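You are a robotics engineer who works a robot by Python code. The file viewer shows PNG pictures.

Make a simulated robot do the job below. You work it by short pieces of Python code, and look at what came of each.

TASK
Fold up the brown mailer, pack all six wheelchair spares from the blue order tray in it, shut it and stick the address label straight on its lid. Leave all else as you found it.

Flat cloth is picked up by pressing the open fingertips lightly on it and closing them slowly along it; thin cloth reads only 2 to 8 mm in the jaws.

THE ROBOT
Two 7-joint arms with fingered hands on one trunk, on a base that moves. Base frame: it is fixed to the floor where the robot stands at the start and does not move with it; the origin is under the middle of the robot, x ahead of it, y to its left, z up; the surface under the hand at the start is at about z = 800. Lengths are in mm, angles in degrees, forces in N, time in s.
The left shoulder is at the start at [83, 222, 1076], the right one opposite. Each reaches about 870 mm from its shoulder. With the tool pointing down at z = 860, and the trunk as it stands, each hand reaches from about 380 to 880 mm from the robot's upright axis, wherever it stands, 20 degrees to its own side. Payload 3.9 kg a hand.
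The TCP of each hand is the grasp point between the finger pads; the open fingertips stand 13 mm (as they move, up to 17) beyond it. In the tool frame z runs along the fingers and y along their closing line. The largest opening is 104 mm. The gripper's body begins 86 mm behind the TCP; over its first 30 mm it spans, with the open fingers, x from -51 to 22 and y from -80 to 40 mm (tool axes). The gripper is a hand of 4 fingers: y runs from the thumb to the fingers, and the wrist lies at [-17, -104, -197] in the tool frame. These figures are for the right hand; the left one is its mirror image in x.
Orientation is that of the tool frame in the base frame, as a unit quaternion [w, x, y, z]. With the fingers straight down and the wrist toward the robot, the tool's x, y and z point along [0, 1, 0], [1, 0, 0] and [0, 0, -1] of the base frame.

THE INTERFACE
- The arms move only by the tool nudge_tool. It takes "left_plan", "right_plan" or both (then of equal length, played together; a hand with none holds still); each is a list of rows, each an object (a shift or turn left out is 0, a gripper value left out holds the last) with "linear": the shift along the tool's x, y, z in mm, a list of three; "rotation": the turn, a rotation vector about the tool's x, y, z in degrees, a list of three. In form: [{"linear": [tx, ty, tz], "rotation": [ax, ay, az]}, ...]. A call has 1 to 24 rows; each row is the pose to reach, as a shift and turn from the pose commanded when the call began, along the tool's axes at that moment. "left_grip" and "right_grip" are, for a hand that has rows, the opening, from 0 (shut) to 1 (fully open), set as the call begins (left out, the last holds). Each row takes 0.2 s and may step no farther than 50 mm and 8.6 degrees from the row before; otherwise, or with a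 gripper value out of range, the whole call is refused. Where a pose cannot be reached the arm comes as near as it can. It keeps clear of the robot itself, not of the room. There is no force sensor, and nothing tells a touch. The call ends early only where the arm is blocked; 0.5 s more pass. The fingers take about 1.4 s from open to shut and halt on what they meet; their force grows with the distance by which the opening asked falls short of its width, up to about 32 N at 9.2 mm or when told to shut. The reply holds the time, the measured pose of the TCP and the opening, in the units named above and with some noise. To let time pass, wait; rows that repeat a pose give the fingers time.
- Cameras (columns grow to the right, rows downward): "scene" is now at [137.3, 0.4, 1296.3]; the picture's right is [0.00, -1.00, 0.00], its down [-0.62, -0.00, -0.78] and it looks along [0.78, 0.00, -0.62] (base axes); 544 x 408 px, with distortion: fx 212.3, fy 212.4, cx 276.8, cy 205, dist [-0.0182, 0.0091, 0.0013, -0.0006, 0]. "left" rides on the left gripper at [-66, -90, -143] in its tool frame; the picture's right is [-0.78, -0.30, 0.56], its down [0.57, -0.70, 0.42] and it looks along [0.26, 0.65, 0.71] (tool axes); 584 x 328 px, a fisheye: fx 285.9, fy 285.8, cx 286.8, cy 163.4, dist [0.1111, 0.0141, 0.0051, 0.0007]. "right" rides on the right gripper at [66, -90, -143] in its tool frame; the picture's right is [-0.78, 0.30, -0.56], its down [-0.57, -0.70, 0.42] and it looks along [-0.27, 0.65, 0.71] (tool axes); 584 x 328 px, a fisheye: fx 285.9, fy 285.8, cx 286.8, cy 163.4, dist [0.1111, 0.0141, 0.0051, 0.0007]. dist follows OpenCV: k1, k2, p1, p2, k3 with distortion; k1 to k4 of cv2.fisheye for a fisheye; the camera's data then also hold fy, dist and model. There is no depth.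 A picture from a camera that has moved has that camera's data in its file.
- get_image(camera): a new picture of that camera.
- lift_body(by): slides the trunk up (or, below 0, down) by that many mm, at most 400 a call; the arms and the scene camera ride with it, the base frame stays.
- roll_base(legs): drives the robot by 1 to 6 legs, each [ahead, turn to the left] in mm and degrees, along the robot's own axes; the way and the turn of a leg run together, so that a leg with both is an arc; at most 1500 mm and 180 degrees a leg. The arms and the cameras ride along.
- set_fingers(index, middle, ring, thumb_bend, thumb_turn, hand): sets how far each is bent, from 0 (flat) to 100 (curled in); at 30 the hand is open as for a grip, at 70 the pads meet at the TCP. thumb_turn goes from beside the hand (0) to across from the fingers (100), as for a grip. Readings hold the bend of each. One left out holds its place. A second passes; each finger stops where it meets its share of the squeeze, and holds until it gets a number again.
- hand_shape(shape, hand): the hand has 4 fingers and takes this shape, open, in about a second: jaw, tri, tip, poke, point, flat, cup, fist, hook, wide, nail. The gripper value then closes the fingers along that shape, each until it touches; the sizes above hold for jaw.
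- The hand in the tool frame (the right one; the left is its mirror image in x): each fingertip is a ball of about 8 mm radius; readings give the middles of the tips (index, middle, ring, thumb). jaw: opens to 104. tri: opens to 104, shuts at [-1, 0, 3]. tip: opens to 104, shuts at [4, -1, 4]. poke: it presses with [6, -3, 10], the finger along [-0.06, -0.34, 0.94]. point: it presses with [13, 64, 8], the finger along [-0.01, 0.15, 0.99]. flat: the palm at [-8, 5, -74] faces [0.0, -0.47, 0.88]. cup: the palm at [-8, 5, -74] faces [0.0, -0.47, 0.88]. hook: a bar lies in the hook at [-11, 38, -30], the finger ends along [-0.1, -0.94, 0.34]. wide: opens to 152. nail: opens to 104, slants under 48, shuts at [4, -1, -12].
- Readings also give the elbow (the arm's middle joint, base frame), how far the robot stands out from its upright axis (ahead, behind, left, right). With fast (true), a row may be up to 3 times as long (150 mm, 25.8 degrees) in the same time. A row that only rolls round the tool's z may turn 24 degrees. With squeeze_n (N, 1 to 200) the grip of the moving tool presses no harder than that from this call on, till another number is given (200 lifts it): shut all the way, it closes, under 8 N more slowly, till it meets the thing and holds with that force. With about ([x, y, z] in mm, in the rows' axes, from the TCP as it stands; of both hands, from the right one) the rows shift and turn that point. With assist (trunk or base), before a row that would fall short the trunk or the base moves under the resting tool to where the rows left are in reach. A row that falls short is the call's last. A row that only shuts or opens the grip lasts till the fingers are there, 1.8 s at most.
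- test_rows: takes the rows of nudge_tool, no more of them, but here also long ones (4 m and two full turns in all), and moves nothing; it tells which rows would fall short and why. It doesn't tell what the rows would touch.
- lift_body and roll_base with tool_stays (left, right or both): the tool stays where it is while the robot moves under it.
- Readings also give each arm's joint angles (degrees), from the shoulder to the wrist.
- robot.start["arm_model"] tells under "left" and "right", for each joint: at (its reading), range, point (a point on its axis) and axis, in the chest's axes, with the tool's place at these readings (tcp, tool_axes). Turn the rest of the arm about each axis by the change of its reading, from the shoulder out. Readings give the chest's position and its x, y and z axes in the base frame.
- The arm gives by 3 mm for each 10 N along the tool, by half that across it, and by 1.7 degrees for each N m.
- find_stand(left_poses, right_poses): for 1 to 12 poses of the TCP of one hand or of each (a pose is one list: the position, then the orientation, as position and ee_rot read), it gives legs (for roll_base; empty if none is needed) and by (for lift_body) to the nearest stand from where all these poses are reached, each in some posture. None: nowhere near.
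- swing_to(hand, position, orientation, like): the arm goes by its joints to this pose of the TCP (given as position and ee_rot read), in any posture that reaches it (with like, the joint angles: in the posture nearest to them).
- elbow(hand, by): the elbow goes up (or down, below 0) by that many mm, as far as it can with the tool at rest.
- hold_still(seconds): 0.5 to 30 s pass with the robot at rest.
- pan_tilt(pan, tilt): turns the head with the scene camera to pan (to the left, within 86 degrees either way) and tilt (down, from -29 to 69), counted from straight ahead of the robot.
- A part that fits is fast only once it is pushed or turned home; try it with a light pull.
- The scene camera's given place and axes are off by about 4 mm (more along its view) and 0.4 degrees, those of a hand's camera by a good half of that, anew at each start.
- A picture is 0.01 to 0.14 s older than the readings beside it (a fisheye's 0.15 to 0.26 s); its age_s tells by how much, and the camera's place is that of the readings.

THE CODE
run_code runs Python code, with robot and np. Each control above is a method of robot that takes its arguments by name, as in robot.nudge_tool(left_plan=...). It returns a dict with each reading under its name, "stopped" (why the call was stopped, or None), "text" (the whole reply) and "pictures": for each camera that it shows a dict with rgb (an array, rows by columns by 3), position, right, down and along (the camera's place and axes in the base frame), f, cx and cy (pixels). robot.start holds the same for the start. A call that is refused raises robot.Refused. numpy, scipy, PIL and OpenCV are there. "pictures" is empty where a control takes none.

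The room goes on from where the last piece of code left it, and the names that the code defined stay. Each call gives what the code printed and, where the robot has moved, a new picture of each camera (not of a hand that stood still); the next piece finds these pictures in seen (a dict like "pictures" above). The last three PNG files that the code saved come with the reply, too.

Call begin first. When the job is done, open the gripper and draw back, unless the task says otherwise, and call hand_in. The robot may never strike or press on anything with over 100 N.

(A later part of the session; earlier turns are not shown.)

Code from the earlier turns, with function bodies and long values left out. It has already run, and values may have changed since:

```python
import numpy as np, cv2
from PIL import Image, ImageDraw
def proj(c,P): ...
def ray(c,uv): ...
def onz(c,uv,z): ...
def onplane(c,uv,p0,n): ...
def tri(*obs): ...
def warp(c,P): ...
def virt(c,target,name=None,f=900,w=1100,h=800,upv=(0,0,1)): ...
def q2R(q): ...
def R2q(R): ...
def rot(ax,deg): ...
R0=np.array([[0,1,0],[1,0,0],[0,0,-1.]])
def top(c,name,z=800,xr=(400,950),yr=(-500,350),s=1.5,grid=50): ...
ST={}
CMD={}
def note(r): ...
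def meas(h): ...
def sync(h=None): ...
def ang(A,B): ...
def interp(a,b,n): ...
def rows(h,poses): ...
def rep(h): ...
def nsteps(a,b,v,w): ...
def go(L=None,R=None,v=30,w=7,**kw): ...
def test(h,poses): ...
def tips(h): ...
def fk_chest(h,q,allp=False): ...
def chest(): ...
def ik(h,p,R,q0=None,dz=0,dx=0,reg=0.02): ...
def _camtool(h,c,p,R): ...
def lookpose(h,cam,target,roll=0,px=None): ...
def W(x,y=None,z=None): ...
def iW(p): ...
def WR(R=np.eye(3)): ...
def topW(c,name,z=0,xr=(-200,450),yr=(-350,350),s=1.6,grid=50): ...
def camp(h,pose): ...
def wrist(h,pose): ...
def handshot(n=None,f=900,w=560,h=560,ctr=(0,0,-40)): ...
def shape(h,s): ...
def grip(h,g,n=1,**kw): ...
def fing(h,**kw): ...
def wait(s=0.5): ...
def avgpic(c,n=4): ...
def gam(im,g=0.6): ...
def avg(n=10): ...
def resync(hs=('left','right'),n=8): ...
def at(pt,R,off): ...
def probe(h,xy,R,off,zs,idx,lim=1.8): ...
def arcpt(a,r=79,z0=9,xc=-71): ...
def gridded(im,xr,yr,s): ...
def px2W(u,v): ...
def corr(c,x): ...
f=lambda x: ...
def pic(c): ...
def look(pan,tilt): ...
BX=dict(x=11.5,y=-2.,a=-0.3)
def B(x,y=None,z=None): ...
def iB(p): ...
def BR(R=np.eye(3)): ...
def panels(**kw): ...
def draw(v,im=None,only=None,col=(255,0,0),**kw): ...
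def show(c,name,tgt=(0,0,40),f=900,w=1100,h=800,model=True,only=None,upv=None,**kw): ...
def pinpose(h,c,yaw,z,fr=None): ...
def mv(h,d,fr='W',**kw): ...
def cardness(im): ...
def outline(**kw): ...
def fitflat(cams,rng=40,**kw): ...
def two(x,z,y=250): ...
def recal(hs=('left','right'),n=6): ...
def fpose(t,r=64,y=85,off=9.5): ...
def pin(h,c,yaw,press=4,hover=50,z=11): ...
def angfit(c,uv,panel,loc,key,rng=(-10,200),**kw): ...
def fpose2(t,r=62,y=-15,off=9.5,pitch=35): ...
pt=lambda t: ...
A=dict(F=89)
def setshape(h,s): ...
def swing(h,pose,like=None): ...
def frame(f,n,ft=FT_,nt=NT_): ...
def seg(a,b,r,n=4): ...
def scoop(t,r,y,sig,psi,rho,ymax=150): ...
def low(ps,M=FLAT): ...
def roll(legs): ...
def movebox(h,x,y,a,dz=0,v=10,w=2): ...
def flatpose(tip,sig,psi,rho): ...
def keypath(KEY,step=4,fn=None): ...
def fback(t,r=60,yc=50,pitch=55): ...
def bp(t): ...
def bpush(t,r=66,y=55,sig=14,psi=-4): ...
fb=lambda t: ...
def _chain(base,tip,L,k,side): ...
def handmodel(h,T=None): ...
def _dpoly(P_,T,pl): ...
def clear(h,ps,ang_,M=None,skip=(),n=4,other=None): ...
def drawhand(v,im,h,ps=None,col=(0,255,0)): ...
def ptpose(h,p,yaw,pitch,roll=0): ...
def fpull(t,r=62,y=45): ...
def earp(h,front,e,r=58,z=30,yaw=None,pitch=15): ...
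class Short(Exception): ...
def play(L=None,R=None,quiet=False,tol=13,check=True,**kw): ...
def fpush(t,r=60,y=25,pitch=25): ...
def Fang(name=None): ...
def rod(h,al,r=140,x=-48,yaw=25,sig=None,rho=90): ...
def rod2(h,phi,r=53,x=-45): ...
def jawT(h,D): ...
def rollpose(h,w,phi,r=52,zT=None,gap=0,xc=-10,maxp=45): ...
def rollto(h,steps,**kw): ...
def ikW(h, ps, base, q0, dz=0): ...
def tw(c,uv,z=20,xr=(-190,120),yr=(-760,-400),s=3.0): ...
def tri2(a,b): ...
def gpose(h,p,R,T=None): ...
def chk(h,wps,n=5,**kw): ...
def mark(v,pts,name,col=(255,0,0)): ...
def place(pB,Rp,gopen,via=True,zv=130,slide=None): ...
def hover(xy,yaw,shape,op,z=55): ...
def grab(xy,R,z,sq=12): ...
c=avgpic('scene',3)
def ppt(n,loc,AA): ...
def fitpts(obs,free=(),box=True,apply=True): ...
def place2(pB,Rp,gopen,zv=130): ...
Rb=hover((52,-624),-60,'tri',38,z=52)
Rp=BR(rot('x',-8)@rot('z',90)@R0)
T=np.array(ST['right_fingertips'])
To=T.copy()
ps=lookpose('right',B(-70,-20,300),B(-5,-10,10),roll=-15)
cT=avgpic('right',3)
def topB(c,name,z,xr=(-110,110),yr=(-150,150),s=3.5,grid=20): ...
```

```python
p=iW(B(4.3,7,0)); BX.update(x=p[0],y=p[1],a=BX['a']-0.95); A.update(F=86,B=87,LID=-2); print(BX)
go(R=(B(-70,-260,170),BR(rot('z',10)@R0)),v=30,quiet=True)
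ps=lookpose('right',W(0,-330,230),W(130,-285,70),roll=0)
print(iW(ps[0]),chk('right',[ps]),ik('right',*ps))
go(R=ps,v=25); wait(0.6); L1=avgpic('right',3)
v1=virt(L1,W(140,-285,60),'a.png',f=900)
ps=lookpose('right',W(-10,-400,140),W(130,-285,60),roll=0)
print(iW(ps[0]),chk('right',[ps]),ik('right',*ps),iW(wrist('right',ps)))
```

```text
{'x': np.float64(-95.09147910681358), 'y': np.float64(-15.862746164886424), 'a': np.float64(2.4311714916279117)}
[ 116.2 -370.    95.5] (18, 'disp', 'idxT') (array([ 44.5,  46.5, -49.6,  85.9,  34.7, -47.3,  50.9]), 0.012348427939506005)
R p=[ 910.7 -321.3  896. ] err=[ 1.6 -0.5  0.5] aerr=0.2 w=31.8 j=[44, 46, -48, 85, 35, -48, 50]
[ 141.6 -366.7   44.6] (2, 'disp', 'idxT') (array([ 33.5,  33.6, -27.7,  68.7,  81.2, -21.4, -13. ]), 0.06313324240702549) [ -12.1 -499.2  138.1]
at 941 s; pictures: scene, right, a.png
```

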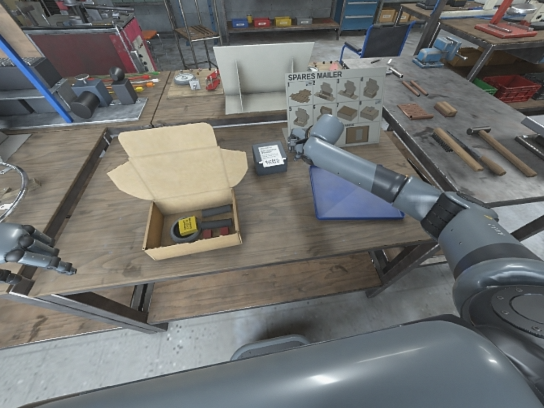

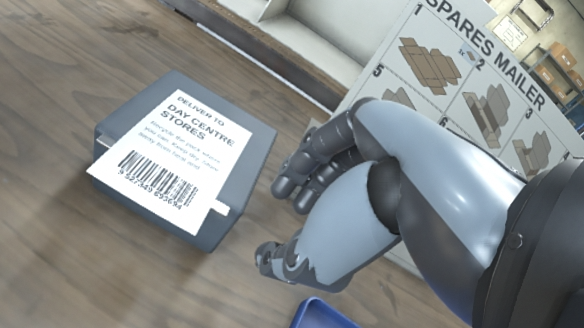

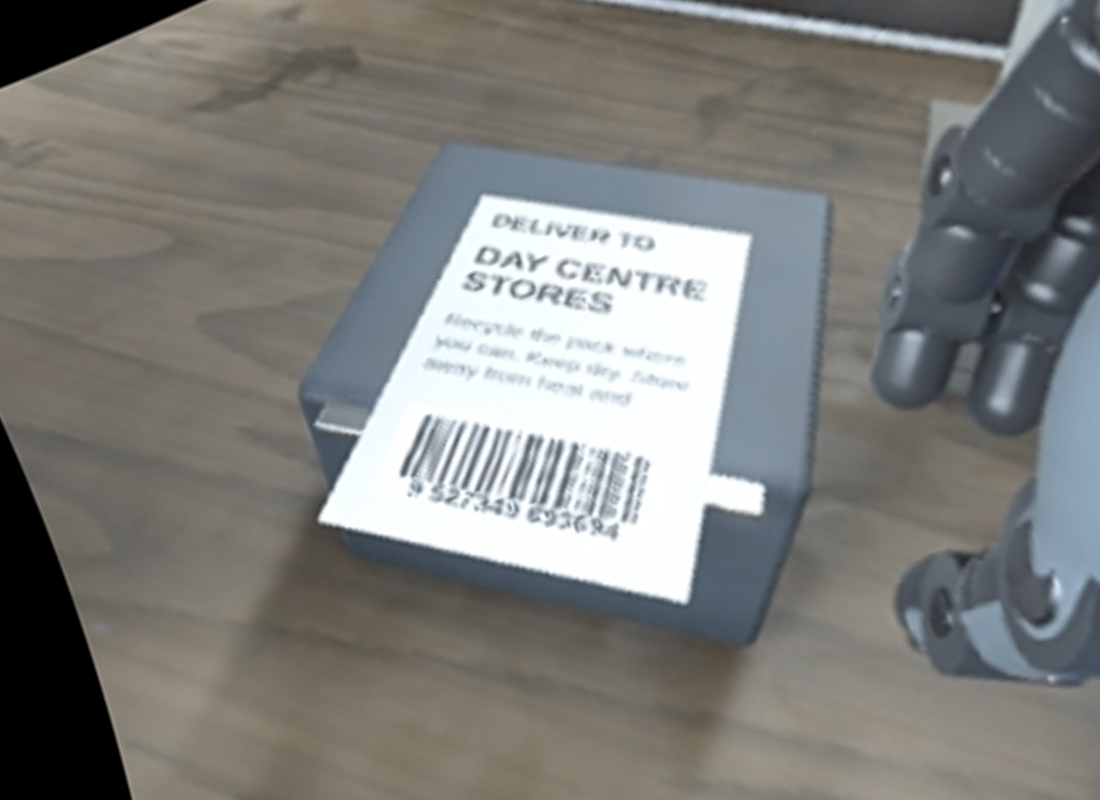

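```python
def lidT(AA=None):
    return panels(**(AA or A))['LID'][0]   # origin at hinge, cols: along lid, +y, inside normal
def wingpose(h,w,psi=None,u=50,v=100,AA=None):
    s=1 if h=='left' else -1; o,F_=lidT(AA); ev,ey,en=F_.T
    if psi is None: psi=np.interp(w,[0,120],[20,100])
    d=lambda a: s*ey*np.cos(np.radians(a))+en*np.sin(np.radians(a))
    n=lambda a: -s*ey*np.sin(np.radians(a))+en*np.cos(np.radians(a))
    P=o+v*ev+s*117*ey+u*d(w); tz=-d(psi); ty=-n(psi); R=np.stack([np.cross(ty,tz),ty,tz],1)
    return B(P-3.5*tz),BR(R)
def tuckpose(f,psi=None,u=50,y=-10,AA=None):
    o,F_=lidT(AA); ev,ey,en=F_.T
    if psi is None: psi=np.interp(f,[0,108],[15,88])
    d=lambda a: ev*np.cos(np.radians(a))+en*np.sin(np.radians(a))
    n=lambda a: -ev*np.sin(np.radians(a))+en*np.cos(np.radians(a))
    P=o+158*ev+y*ey+u*d(f); tz=-d(psi); ty=-n(psi); R=np.stack([np.cross(ty,tz),ty,tz],1)
    return B(P-3.5*tz),BR(R)
def holdpose(h,x=-40,z=52):
    s=1 if h=='left' else -1
    return B(x,s*123.5,z),BR(rot('z',-s*90)@R0)
print(lidT())
for base in [(-614,-187,0),(-650,-16,0),(-610,-16,0)]:
    print(base)
    q=[20,40,-20,100,0,-30,60]
    for w_ in (0,40,80,120):
        ps=wingpose('right',w_); q,e=ikW('right',ps,base,q); print(' RW',w_,iB(wrist('right',ps)),q.round(),round(e,1))
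    q=[40,45,-5,100,45,-100,35]
    for f_ in (0,50,108):
        ps=tuckpose(f_); q,e=ikW('right',ps,base,q); print(' TK',f_,iB(wrist('right',ps)),q.round(),round(e,1))
    for q0 in ([42,53,-54,92,-89,52,135],[42,30,-54,92,70,-55,-30]):
        print(' hold',*[ikW(h,holdpose(h),base,q0) for h in('left','right')])
```

```text
(array([86.1,  0. , 80.9]), array([[ 0.1,  0. , -1. ],
       [ 0. ,  1. ,  0. ],
       [ 1. ,  0. ,  0.1]]))
(-614, -187, 0)
 RW 0 [ -72.3 -319.8  178.1] [  8.  13. -26. 107.  25. -21.  84.] 0.0
 RW 40 [-155.1 -217.2  185.3] [-15. -23. -27. 103. -50. -15. 114.] 0.1
 RW 80 [-176.8  -83.6  187.2] [ -3. -17. -39.  88. -96. -56. 168.] 0.0
 RW 120 [-128.5   45.2  183. ] [ 25. -23. -45.  59. -82. -99. 172.] 21.5
 TK 0 [-33.  -27.  467.5] [ 72.   1. -49.  78.  16. -94.  65.] 0.0
 TK 50 [-149.3  -27.   346.4] [ 62.  11. -71.  95. -19. -90.  85.] 0.0
 TK 108 [-160.5  -27.   148.3] [ 64.   8. -97.  73. -53. -97. 116.] 0.0
 hold (array([ 20.8,  73.3, -36.5,  86.5, -65.4,  68.1,  91.7]), 0.011895940598965454) (array([ 50.9,  37. , -59.6,  83.6, -89.6,  58.4, 129.5]), 0.0041992998385562835)
 hold (array([ 12.8,  66.8, -18.4, 107.3, 100.3, -74.4, -64.8]), 0.013401749590285514) (array([ 44. ,  34.7, -54.5, 105.4,  73.1, -64.8, -28.4]), 0.0018692501253183276)
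(-650, -16, 0)
 RW 0 [ -72.3 -319.8  178.1] [  9.  25.  -4. 103.  75. -33.  48.] 0.0
 RW 40 [-155.1 -217.2  185.3] [ -4. -20.  -0. 117.  16. -33.  55.] 0.0
 RW 80 [-176.8  -83.6  187.2] [ -7.  -5. -23. 103. -78. -40. 158.] 0.1
 RW 120 [-128.5   45.2  183. ] [  7. -18. -24.  80. -98. -73. 171.] 0.0
 TK 0 [-33.  -27.  467.5] [ 58.  20. -37.  97.  19. -94.  51.] 0.0
 TK 50 [-149.3  -27.   346.4] [ 40.  30. -53. 115. -23. -75.  70.] 0.0
 TK 108 [-160.5  -27.   148.3] [ 43.  36. -76.  93. -75. -79. 119.] 0.0
 hold (array([ 39.2,  56.3, -49.9,  86.8, -78.6,  61.8, 113.7]), 0.0060032327542186474) (array([ 41.1,  53.9, -49.9,  82. , -77.2,  66. , 107.3]), 0.00777383015443258)
 hold (array([ 33. ,  53.8, -40.8, 108.8,  86.7, -66.4, -43.4]), 0.005907319239195425) (array([ 35.4,  51.6, -40.5, 104. ,  89.7, -70.2, -50.1]), 0.006529842427846689)
(-610, -16, 0)
 RW 0 [ -72.3 -319.8  178.1] [  8.  55. -30. 109.  42.   1. 101.] 0.0
 RW 40 [-155.1 -217.2  185.3] [-13.   3. -15. 120.  -8. -22.  99.] 0.0
 RW 80 [-176.8  -83.6  187.2] [-12.   2. -29. 110. -78. -45. 161.] 0.0
 RW 120 [-128.5   45.2  183. ] [  1. -15. -31.  87. -97. -76. 170.] 0.0
 TK 0 [-33.  -27.  467.5] [ 55.  22. -38. 106.  18. -99.  54.] 0.0
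 TK 50 [-149.3  -27.   346.4] [ 39.  33. -56. 122. -24. -80.  72.] 0.0
 TK 108 [-160.5  -27.   148.3] [ 42.  38. -79.  99. -75. -84. 115.] 0.0
 hold (array([ 35.1,  61.5, -49.7,  96.3, -79.4,  58.6, 117.1]), 0.005118638451738711) (array([ 36.8,  59.1, -49.6,  91.9, -77.7,  62.8, 110.8]), 0.006216951109000933)
 hold (array([ 28.1,  58.6, -40.4, 117.9,  85.2, -63.7, -39.7]), 0.0069558058597839565) (array([ 30.4,  56.6, -40.1, 113.6,  88.7, -67.4, -46.5]), 0.007018867358379227)
at 941 s; pictures: none, as the robot has not moved
```

```python
def wingpose(h,w,psi=None,u=50,v=100,AA=None,beta=30,pr=(20,95)):
    s=1 if h=='left' else -1; o,F_=lidT(AA); ev,ey,en=F_.T
    if psi is None: psi=np.interp(w,[0,120],pr)
    d=lambda a: s*ey*np.cos(np.radians(a))+en*np.sin(np.radians(a))
    n=lambda a: -s*ey*np.sin(np.radians(a))+en*np.cos(np.radians(a))
    b=np.radians(beta); P=o+v*ev+s*117*ey+u*d(w); tz=-d(psi)*np.cos(b)-ev*np.sin(b); ty=-n(psi); R=np.stack([np.cross(ty,tz),ty,tz],1)
    return B(P-3.5*tz),BR(R)
base=(-640,-16,0); Mj=handmodel('right',jawT('right',20))
for beta in (0,25,45):
    q=[20,40,-20,100,0,-30,60]; print('beta',beta)
    for w_ in (0,30,60,90,120):
        ps=wingpose('right',w_,beta=beta); q,e=ikW('right',ps,base,q); AA=dict(A,WR=w_)
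        print(' ',w_,iB(wrist('right',ps)),q.round(),round(e,1),clear('right',ps,AA,M=Mj,skip=[('WR',k) for k in('idxT','midT','ringT','thT')],n=3,other=holdpose('left')))
```

```text
beta 0
  0 [ -72.3 -319.8  178.1] [  7.  29.  -7. 105.  76. -29.  50.] 0.0 [(11, 'WR', 'thM'), (38, 'LID', 'thT'), (68, 'TK', 'idxT')]
  30 [-137.4 -251.6  183.8] [ -4.  -3.  -3. 117.  28. -33.  62.] 0.0 [(7, 'WR', 'thM'), (40, 'LID', 'thT'), (67, 'TK', 'idxT')]
  60 [-173.9 -162.   187. ] [-13. -23. -12. 114. -24. -19.  88.] 0.0 [(4, 'WR', 'thM'), (41, 'LID', 'midT'), (65, 'TK', 'idxT')]
  90 [-175.1  -63.6  187.1] [ -9.  -9. -24. 103. -85. -41. 160.] 0.0 [(1, 'WR', 'thM'), (39, 'LID', 'midT'), (62, 'TK', 'idxT')]
  120 [-139.7   29.1  184. ] [   1.  -18.  -25.   86. -100.  -65.  170.] 0.0 [(-2, 'WR', 'thM'), (33, 'LID', 'thT'), (43, 'other', 'wrist')]
beta 25
  0 [ -60.9 -308.9  263.7] [ 14.  39. -14. 110.  51. -43.  70.] 0.0 [(10, 'WR', 'thM'), (38, 'LID', 'thT'), (67, 'TK', 'idxT')]
  30 [-122.6 -242.5  269.1] [  5.  22. -14. 120.  11. -53.  90.] 0.0 [(7, 'WR', 'thM'), (40, 'LID', 'thT'), (65, 'TK', 'idxT')]
  60 [-156.6 -155.8  272.1] [  2.   9. -23. 120. -25. -62. 107.] 0.0 [(3, 'WR', 'thM'), (38, 'LID', 'idxT'), (63, 'TK', 'idxT')]
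  90 [-156.4  -60.9  272.1] [  6.  -0. -32. 111. -51. -76. 125.] 0.0 [(0, 'WR', 'thM'), (36, 'LID', 'idxT'), (60, 'TK', 'idxT')]
  120 [-120.7   28.1  269. ] [ 16.  -9. -33.  93. -65. -92. 139.] 0.0 [(-3, 'WR', 'thM'), (32, 'LID', 'idxT'), (57, 'TK', 'idxT')]
beta 45
  0 [ -43.6 -276.   322.9] [ 22.  39. -16. 110.  42. -64.  69.] 0.0 [(8, 'WR', 'thM'), (38, 'LID', 'thT'), (66, 'TK', 'thM')]
  30 [ -95.5 -215.1  327.4] [ 17.  33. -21. 120.  15. -74.  91.] 0.0 [(6, 'WR', 'thM'), (39, 'LID', 'idxT'), (65, 'TK', 'idxT')]
  60 [-121.9 -136.9  329.7] [ 19.  25. -30. 120.  -7. -90. 109.] 0.0 [(3, 'WR', 'thM'), (36, 'LID', 'idxT'), (63, 'TK', 'idxT')]
  90 [-117.1  -52.5  329.3] [  26.   15.  -38.  111.  -22. -106.  123.] 0.0 [(0, 'WR', 'thM'), (34, 'LID', 'idxT'), (60, 'TK', 'idxT')]
  120 [-80.6  25.  326.1] [  32.   -1.  -36.   92.  -38. -115.  131.] 0.0 [(-3, 'WR', 'thM'), (30, 'LID', 'idxT'), (56, 'TK', 'idxM')]
at 941 s; pictures: none, as the robot has not moved
```

```python
go(R=[(W(60,-380,170),CMD['right'][1]),(W(-200,-430,240),WR(rot('z',20)@rot('y',-20)@R0))],L=(W(-270,80,240),CMD['left'][1]),v=35)
setshape('right','jaw'); setshape('left','jaw')
print(ST['stands out'],iW(ST['left_elbow']),iW(ST['right_elbow']))
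roll([[-28,0],[0,90],[171,0],[0,-90]])
print(iW(chest()[0]),ST['robot x, y, heading'],ST['stopped'])
c=look(0,45); c=avgpic('scene',3); vS=show(c,'a.png',(0,0,120),f=1000,**A)
```

```text
right hand would fall short: row 12 (row 12: joint 4, 7 at its end (1 is at the shoulder); short by 12.0 mm and 1.0 degrees; another posture of the arm reaches the last pose; with assist the robot looks for a place from which the rows are in reach)
left fingertips at the last pose, as now bent (base frame): [[438.0, -14.0, 1035.0], [443.0, 39.0, 1086.0], [460.0, 49.0, 1094.0], [419.0, 75.0, 1036.0]]
right fingertips at the last pose, as now bent (base frame): [[628.0, -428.0, 1044.0], [639.0, -4
Traceback (most recent call last):
  File "code143", line 1, in <module>
    go(R=[(W(60,-380,170),CMD['right'][1]),(W(-200,-430,240),WR(rot('z',20)@rot('y',-20)@R0))],L=(W(-270,80,240),CMD['left'][1]),v=35)
    ~~^^^^^^^^^^^^^^^^^^^^^^^^^^^^^^^^^^^^^^^^^^^^^^^^^^^^^^^^^^^^^^^^^^^^^^^^^^^^^^^^^^^^^^^^^^^^^^^^^^^^^^^^^^^^^^^^^^^^^^^^^^^^^^^^
  File "code80", line 12, in play
    if not t.startswith('every row is in reach'): print(t[:500]); raise Short('not moved')
                                                                  ^^^^^^^^^^^^^^^^^^^^^^^^
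Short: not moved
at 941 s; pictures: scene
```

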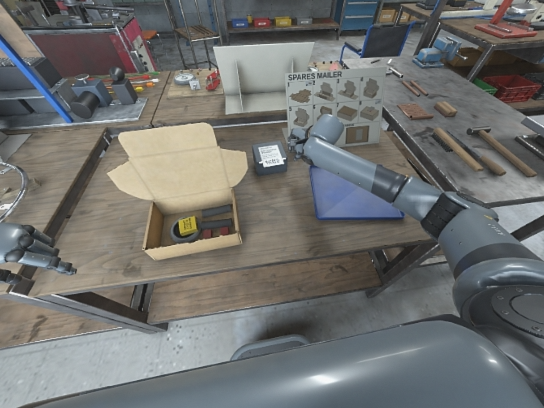

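```python
go(R=[(W(60,-380,170),CMD['right'][1]),(W(-120,-480,240),WR(rot('z',15)@rot('y',-15)@R0))],L=(W(-270,100,240),CMD['left'][1]),v=35)
setshape('right','jaw'); setshape('left','jaw')
print(ST['stands out'],iW(ST['left_elbow']),iW(ST['right_elbow']))
roll([[-28,0],[0,-90],[-171,0],[0,90]])
print(iW(chest()[0]),ST['robot x, y, heading'],ST['stopped'])
c=look(0,45); c=avgpic('scene',3); vS=show(c,'a.png',(0,0,120),f=1000,**A)
```

```text
L p=[ 430.3   50.2 1039.9] err=[ 0.6 -3.5 -0.1] aerr=0.1 w=76.6 j=[30, 136, -54, 129, -17, 55, 76]
R p=[ 701.3 -480.  1042. ] err=[-1.3 -0.4  2. ] aerr=0.3 w=31.8 j=[-31, 88, 23, 141, 53, -42, 42]
right jaw [30.0, 30.0, 30.0, 35.0, 98.0] [[12.1, 58.7, 3.1], [-10.4, 59.3, 3.8], [-35.2, 60.5, -0.1], [-0.2, -60.4, 1.5]]
left jaw [31.0, 30.0, 30.0, 30.0, 98.0] [[-12.2, 59.1, 2.5], [10.9, 59.1, 3.9], [34.4, 59.8, -0.3], [-0.2, -60.1, 1.3]]
[568.0, 244.0, 518.0, 580.0] [-577.5  256.4  582.4] [-577.6 -700.3  396. ]
None [  98.9 -143.2   10.7] [-635.8  -20.  -800. ]
L p=[ 380.6  201.1 1040.4] err=[-2.6 -1.1  0.4] aerr=0.2 w=101.3 j=[30, 136, -54, 129, -17, 56, 76]
R p=[ 635.6 -337.2 1042.1] err=[-3.6  2.2  2.1] aerr=0.3 w=97.1 j=[-31, 87, 23, 141, 54, -42, 42]
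[-636.5  -18.5  398.7] [98.9, -143.2, 10.7] None
at 959 s; pictures: scene, right, left, a.png
```

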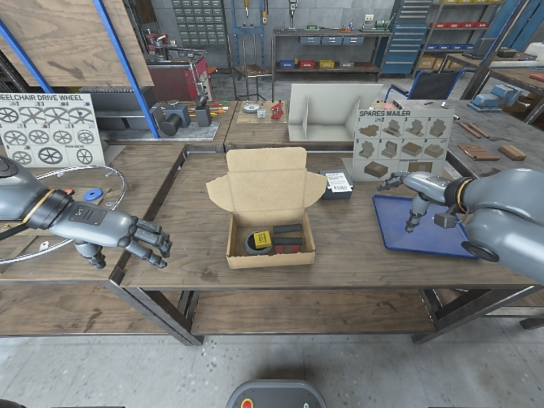

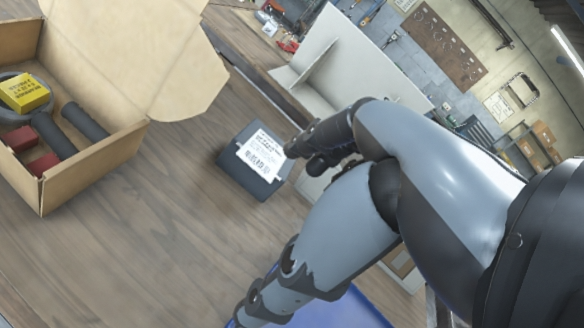

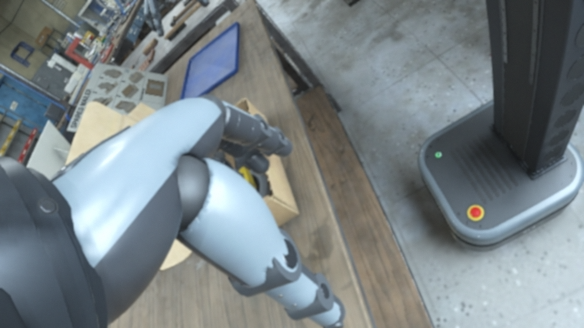

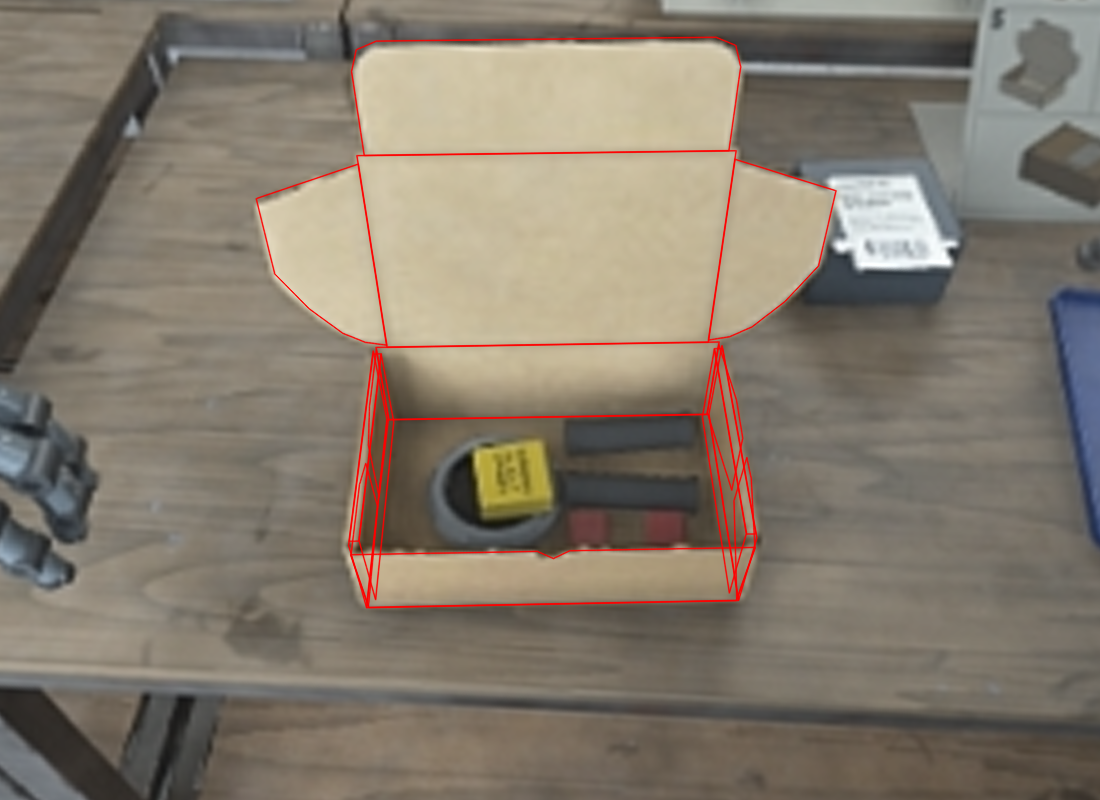

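```python
def wingpose2(h,w,**k):
    k.setdefault('beta',25); k.setdefault('pr',(15,103)); return wingpose(h,w,**k)
def back(ps,d): return (ps[0]-ps[1][:,2]*d,ps[1])
grip('left',40/104); grip('right',50/104)
hl=holdpose('left'); pw=back(wingpose2('right',0),75)
print(chk('left',[(hl[0]+[0,0,80],hl[1])]),chk('right',[pw]))
go(L=(hl[0]+[0,0,80],hl[1]),R=pw,v=30)
recal(n=4); wait(0.5)
cl=pic('left'); cr=avgpic('right',2)
vl=show(cl,'a.png',(-20,100,80),f=600,**A); vr=show(cr,'b.png',(70,-100,140),f=500,**A)
```

```text
(43, 'IL', 'midT') (46, 'WR', 'idxT')
L p=[552.3  85.6 933.8] err=[-2.7 -2.1  1.8] aerr=0.2 w=40.1 j=[42, 68, -48, 98, -72, 63, 121]
R p=[ 761.2 -229.  1015.3] err=[-2.2 -0.7  0.1] aerr=0.4 w=50.0 j=[21, 68, -24, 109, 86, -28, 61]
recal left [-3.2 -0.8  0.8] [0.8 0.6 0.6] 0.19
recal right [-2.3  0.2  1.4] [0.7 0.7 0.4] 0.36
at 971 s; pictures: scene, right, left, a.png, b.png
```

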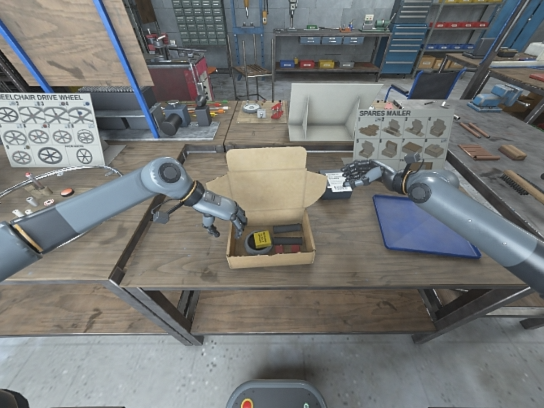

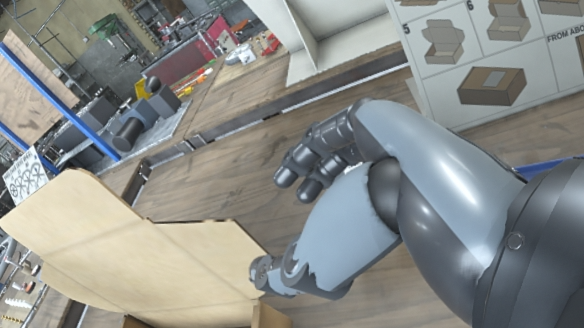

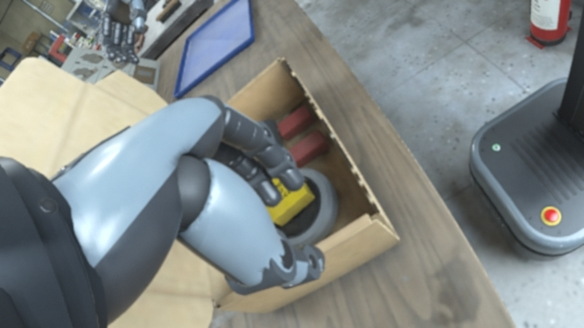

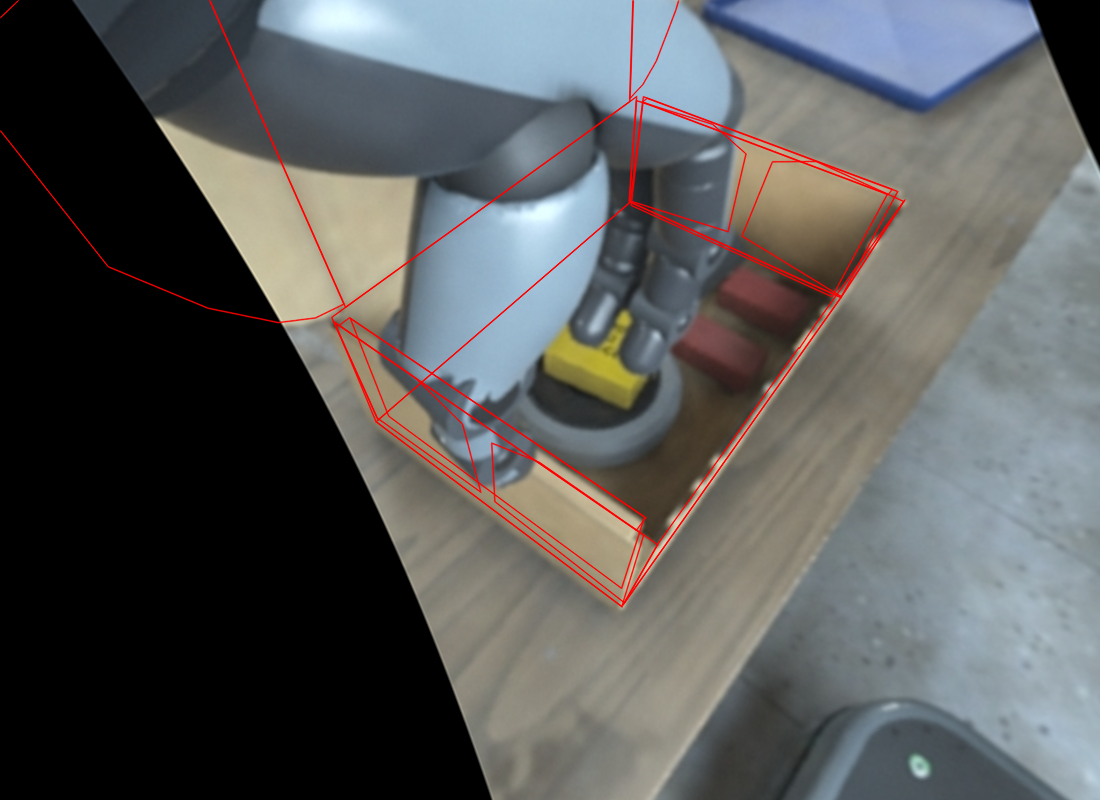

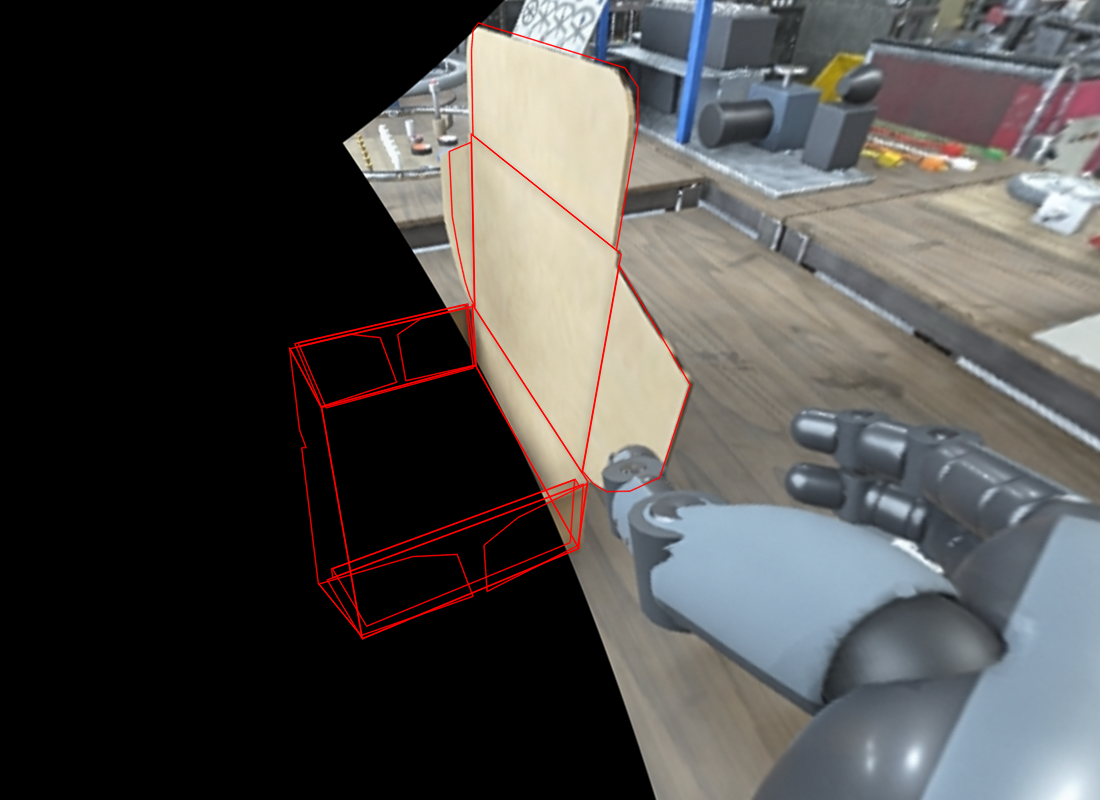

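```python
hl=(B(-40,125.5,54),hl[1])
go(L=hl,R=wingpose2('right',0),v=10)
play(L=[CMD['left']]*2,left_grip=0.0,squeeze_n=25,quiet=True)
grip('right',0.0,n=2,squeeze_n=8); wait(0.7)
print(ST['left_grip_width'],iB(tips('left'))); print(ST['right_grip_width'],iB(tips('right')))
c=pic('scene'); show(c,'a.png',(0,0,120),f=1000,**A)
cr=pic('right'); show(cr,'b.png',(70,-130,180),f=500,**A)
```

```text
L p=[555.3  89.2 854. ] err=[ 0.8 -0.4  0. ] aerr=0.2 w=40.1 j=[38, 63, -52, 92, -75, 58, 114]
R p=[ 761.  -160.4  981.8] err=[ 0.3  0.7 -0.3] aerr=0.1 w=50.0 j=[25, 58, -33, 108, 66, -27, 73]
4.3 [[-46.3 117.5  50.7]
 [-28.  116.8  50. ]
 [ -8.8 115.7  53.3]
 [-38.5 137.   51.8]]
0.0 [[  98.7 -164.4  186.3]
 [  98.7 -172.1  170. ]
 [  97.2 -184.1  155.3]
 [  83.3 -164.4  181.8]]
at 979 s; pictures: scene, right, left, a.png, b.png
```

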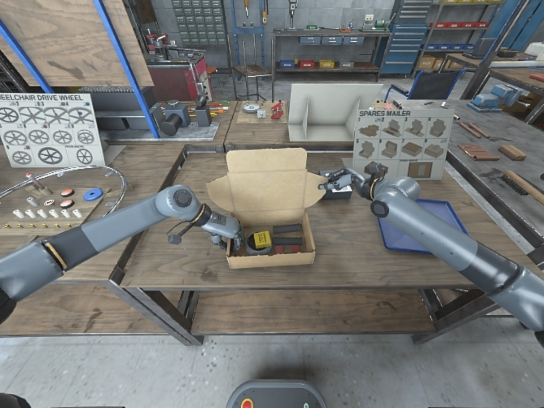

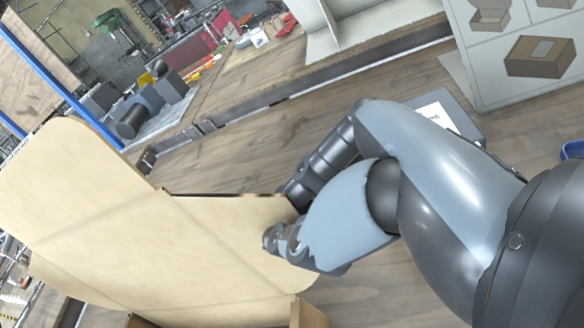

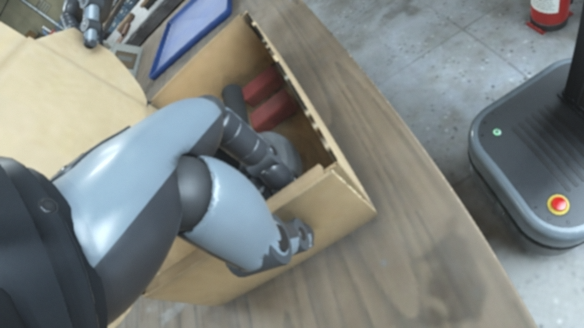

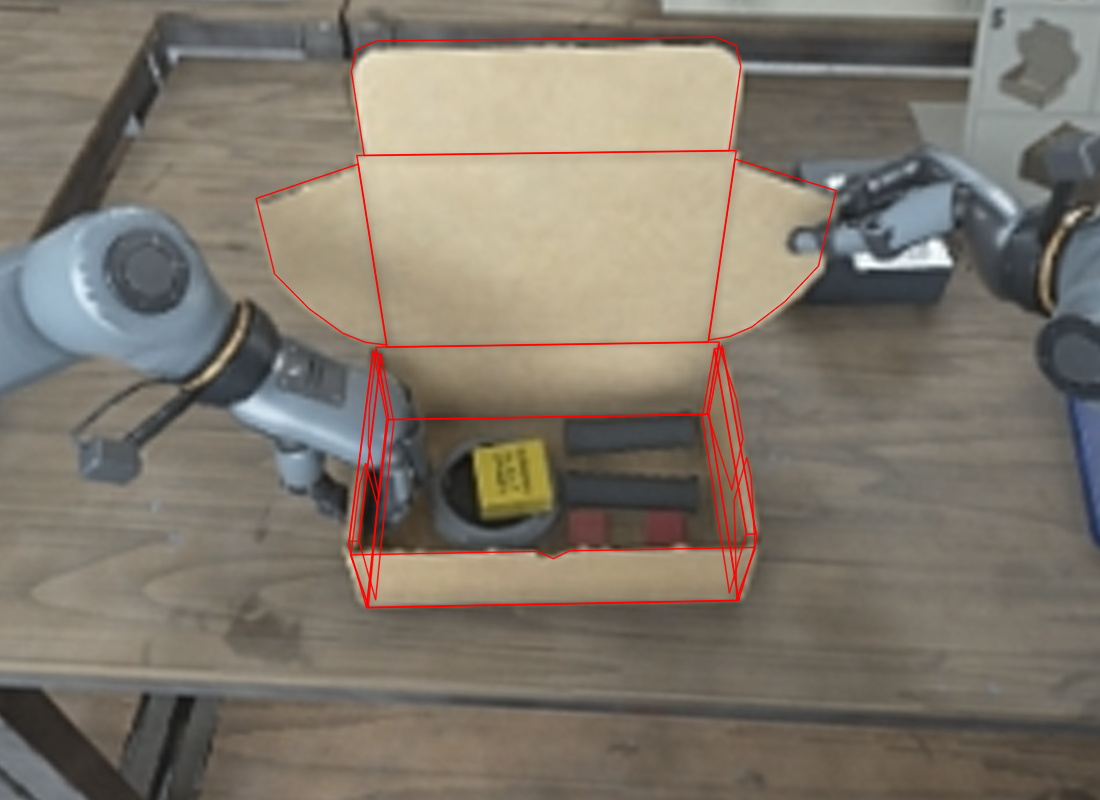

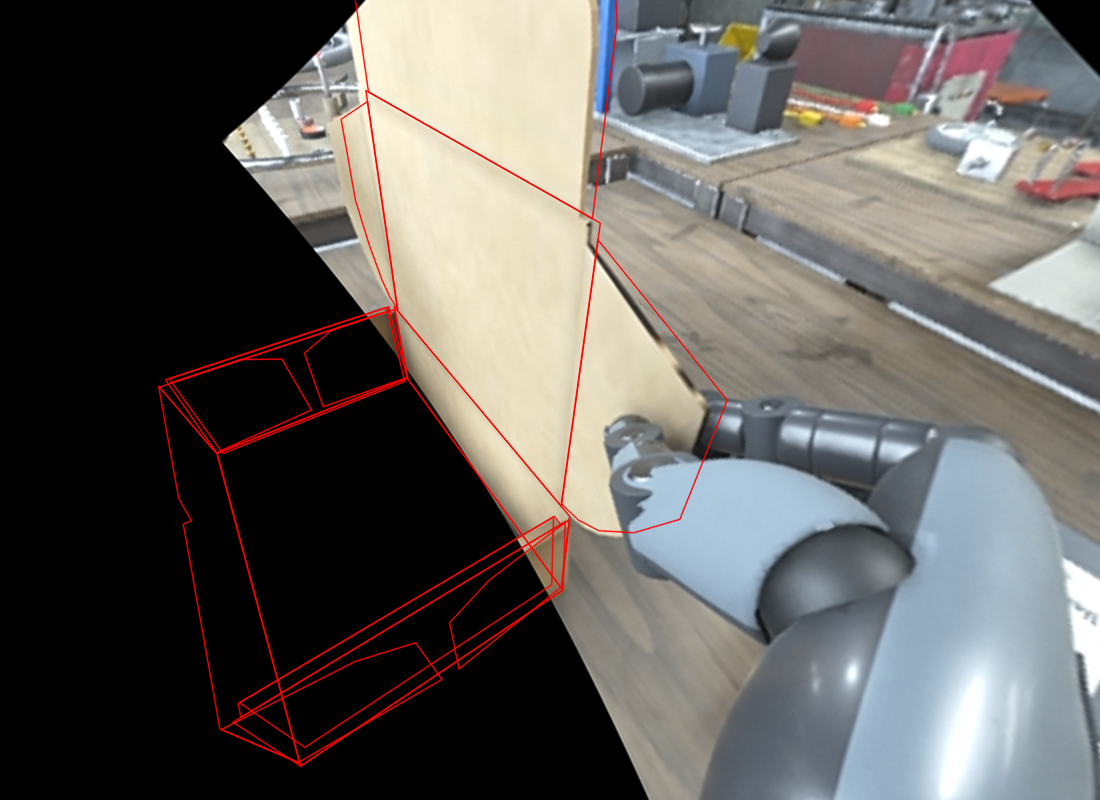

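```python
play(R=[wingpose2('right',w_) for w_ in np.arange(4,61,4)]); wait(0.5)
A['WR']=60
print(ST['right_grip_width'],iB(tips('right')), rep('left'))
c=pic('scene'); show(c,'a.png',(0,0,120),f=1000,**A)
cr=pic('right'); show(cr,'b.png',(70,-130,180),f=500,**A)
```

```text
R p=[ 709.8 -150.5  986.2] err=[-0.5 -3.3  0.2] aerr=0.4 w=0.0 j=[7, 21, -31, 120, -24, -66, 122]
0.0 [[  54.7 -145.4  190.3]
 [  48.9 -151.8  174.5]
 [  38.9 -160.1  160.6]
 [  43.5 -134.9  185.6]] L p=[556.6  90.1 853.9] err=[ 2.1  0.5 -0.1] aerr=0.2 w=4.1 j=[38, 63, -52, 91, -75, 58, 113]
at 983 s; pictures: scene, right, a.png, b.png
```

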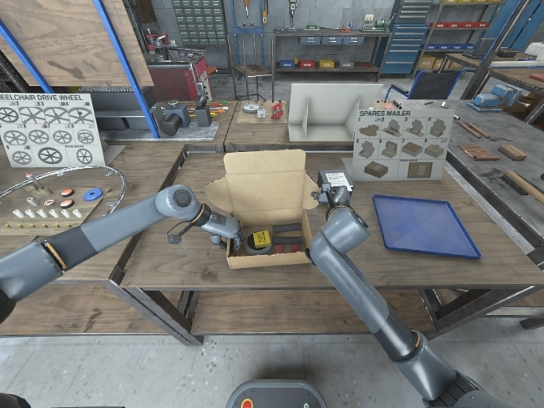

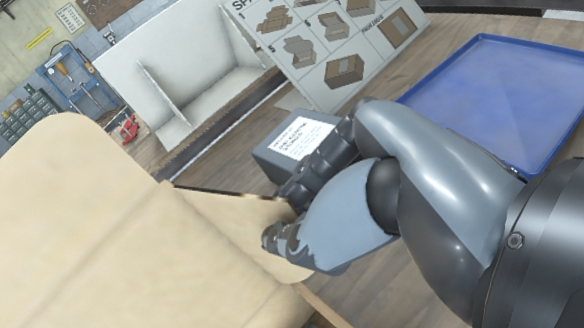

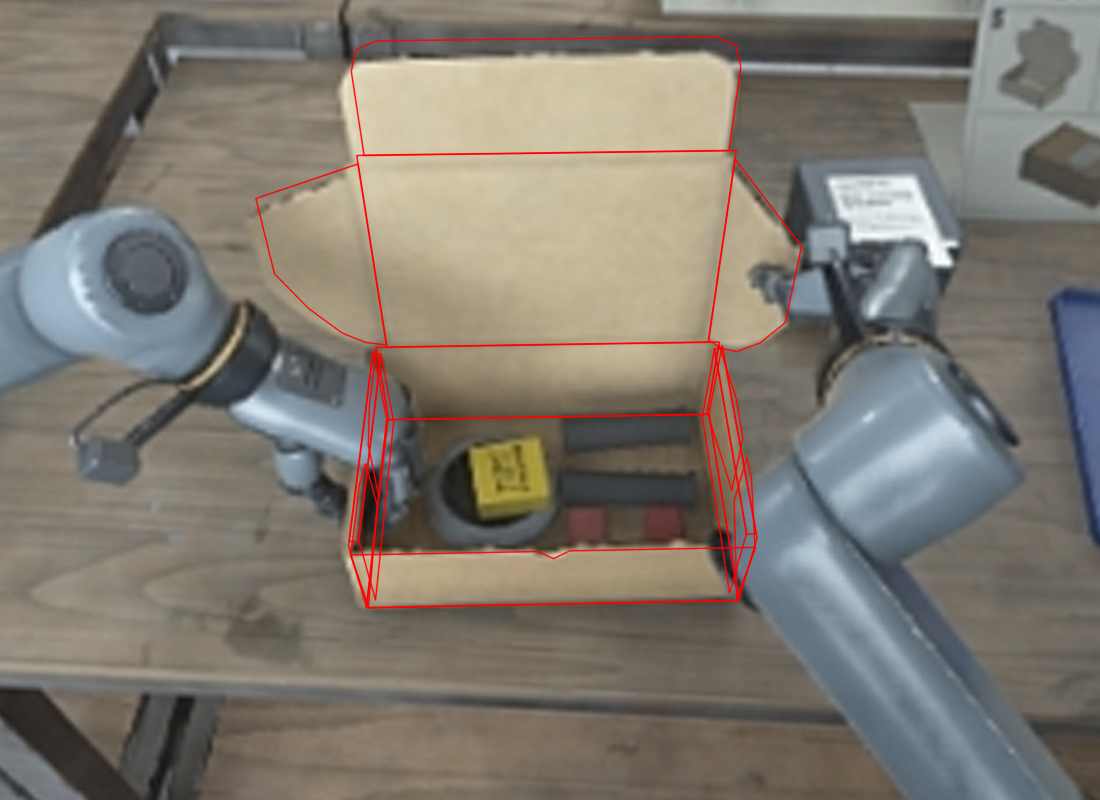

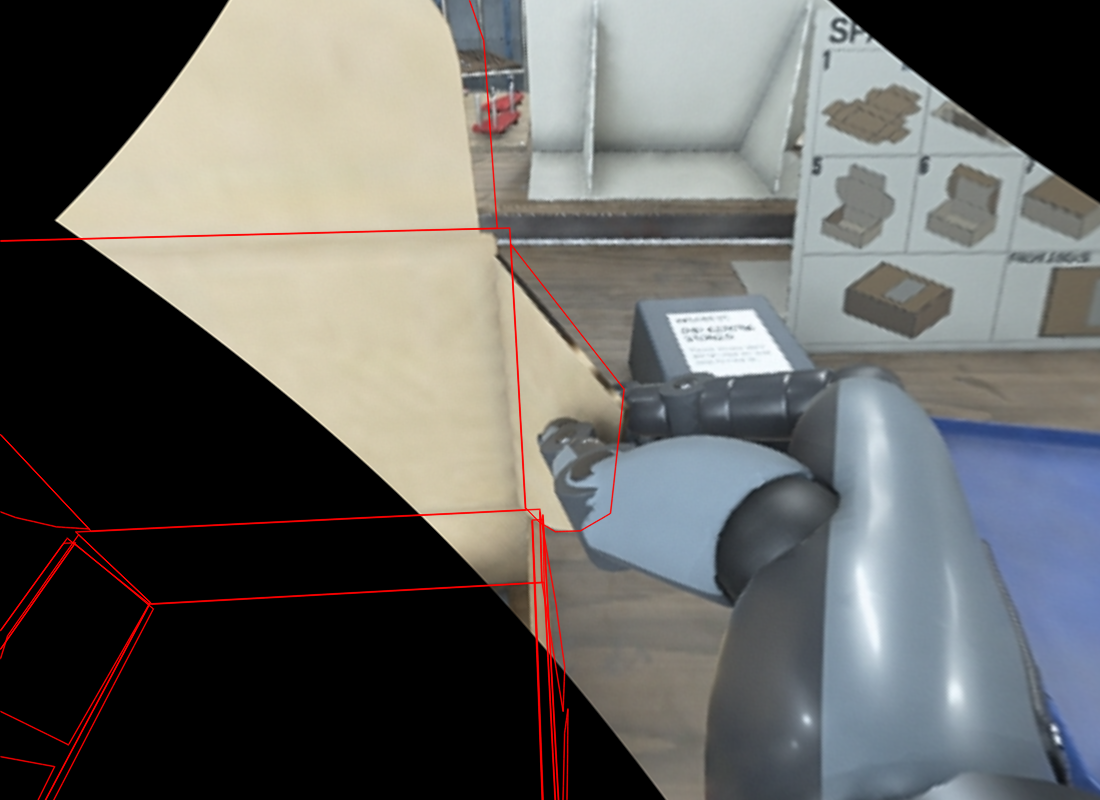

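```python
play(R=[wingpose2('right',w_) for w_ in np.arange(64,121,4)]); wait(0.5)
A['WR']=120
print(ST['right_grip_width'],iB(tips('right')), rep('left'))
cr=pic('right'); show(cr,'a.png',(70,-110,180),f=500,**A)
play(R=[wingpose2('right',w_) for w_ in np.arange(116,83,-4)],quiet=True)
grip('right',45/104,n=3); wait(1.0)
A['WR']=84
c=pic('scene'); show(c,'b.png',(0,0,120),f=1000,**A)
cr=pic('right'); vr=show(cr,'c.png',(70,-110,180),f=700,**A)
```

```text
R p=[695.4 -96.8 987.7] err=[-1.  -0.1  1.7] aerr=0.5 w=0.0 j=[28, -2, -44, 86, -51, -109, 152]
0.0 [[ 54.  -95.6 191.5]
 [ 44.9 -95.8 175.7]
 [ 31.5 -94.4 162.2]
 [ 54.2 -80.7 186.8]] L p=[556.4  90.5 853.9] err=[ 1.9  0.9 -0.1] aerr=0.1 w=4.0 j=[38, 63, -52, 91, -75, 58, 113]
at 992 s; pictures: scene, right, a.png, b.png, c.png
```

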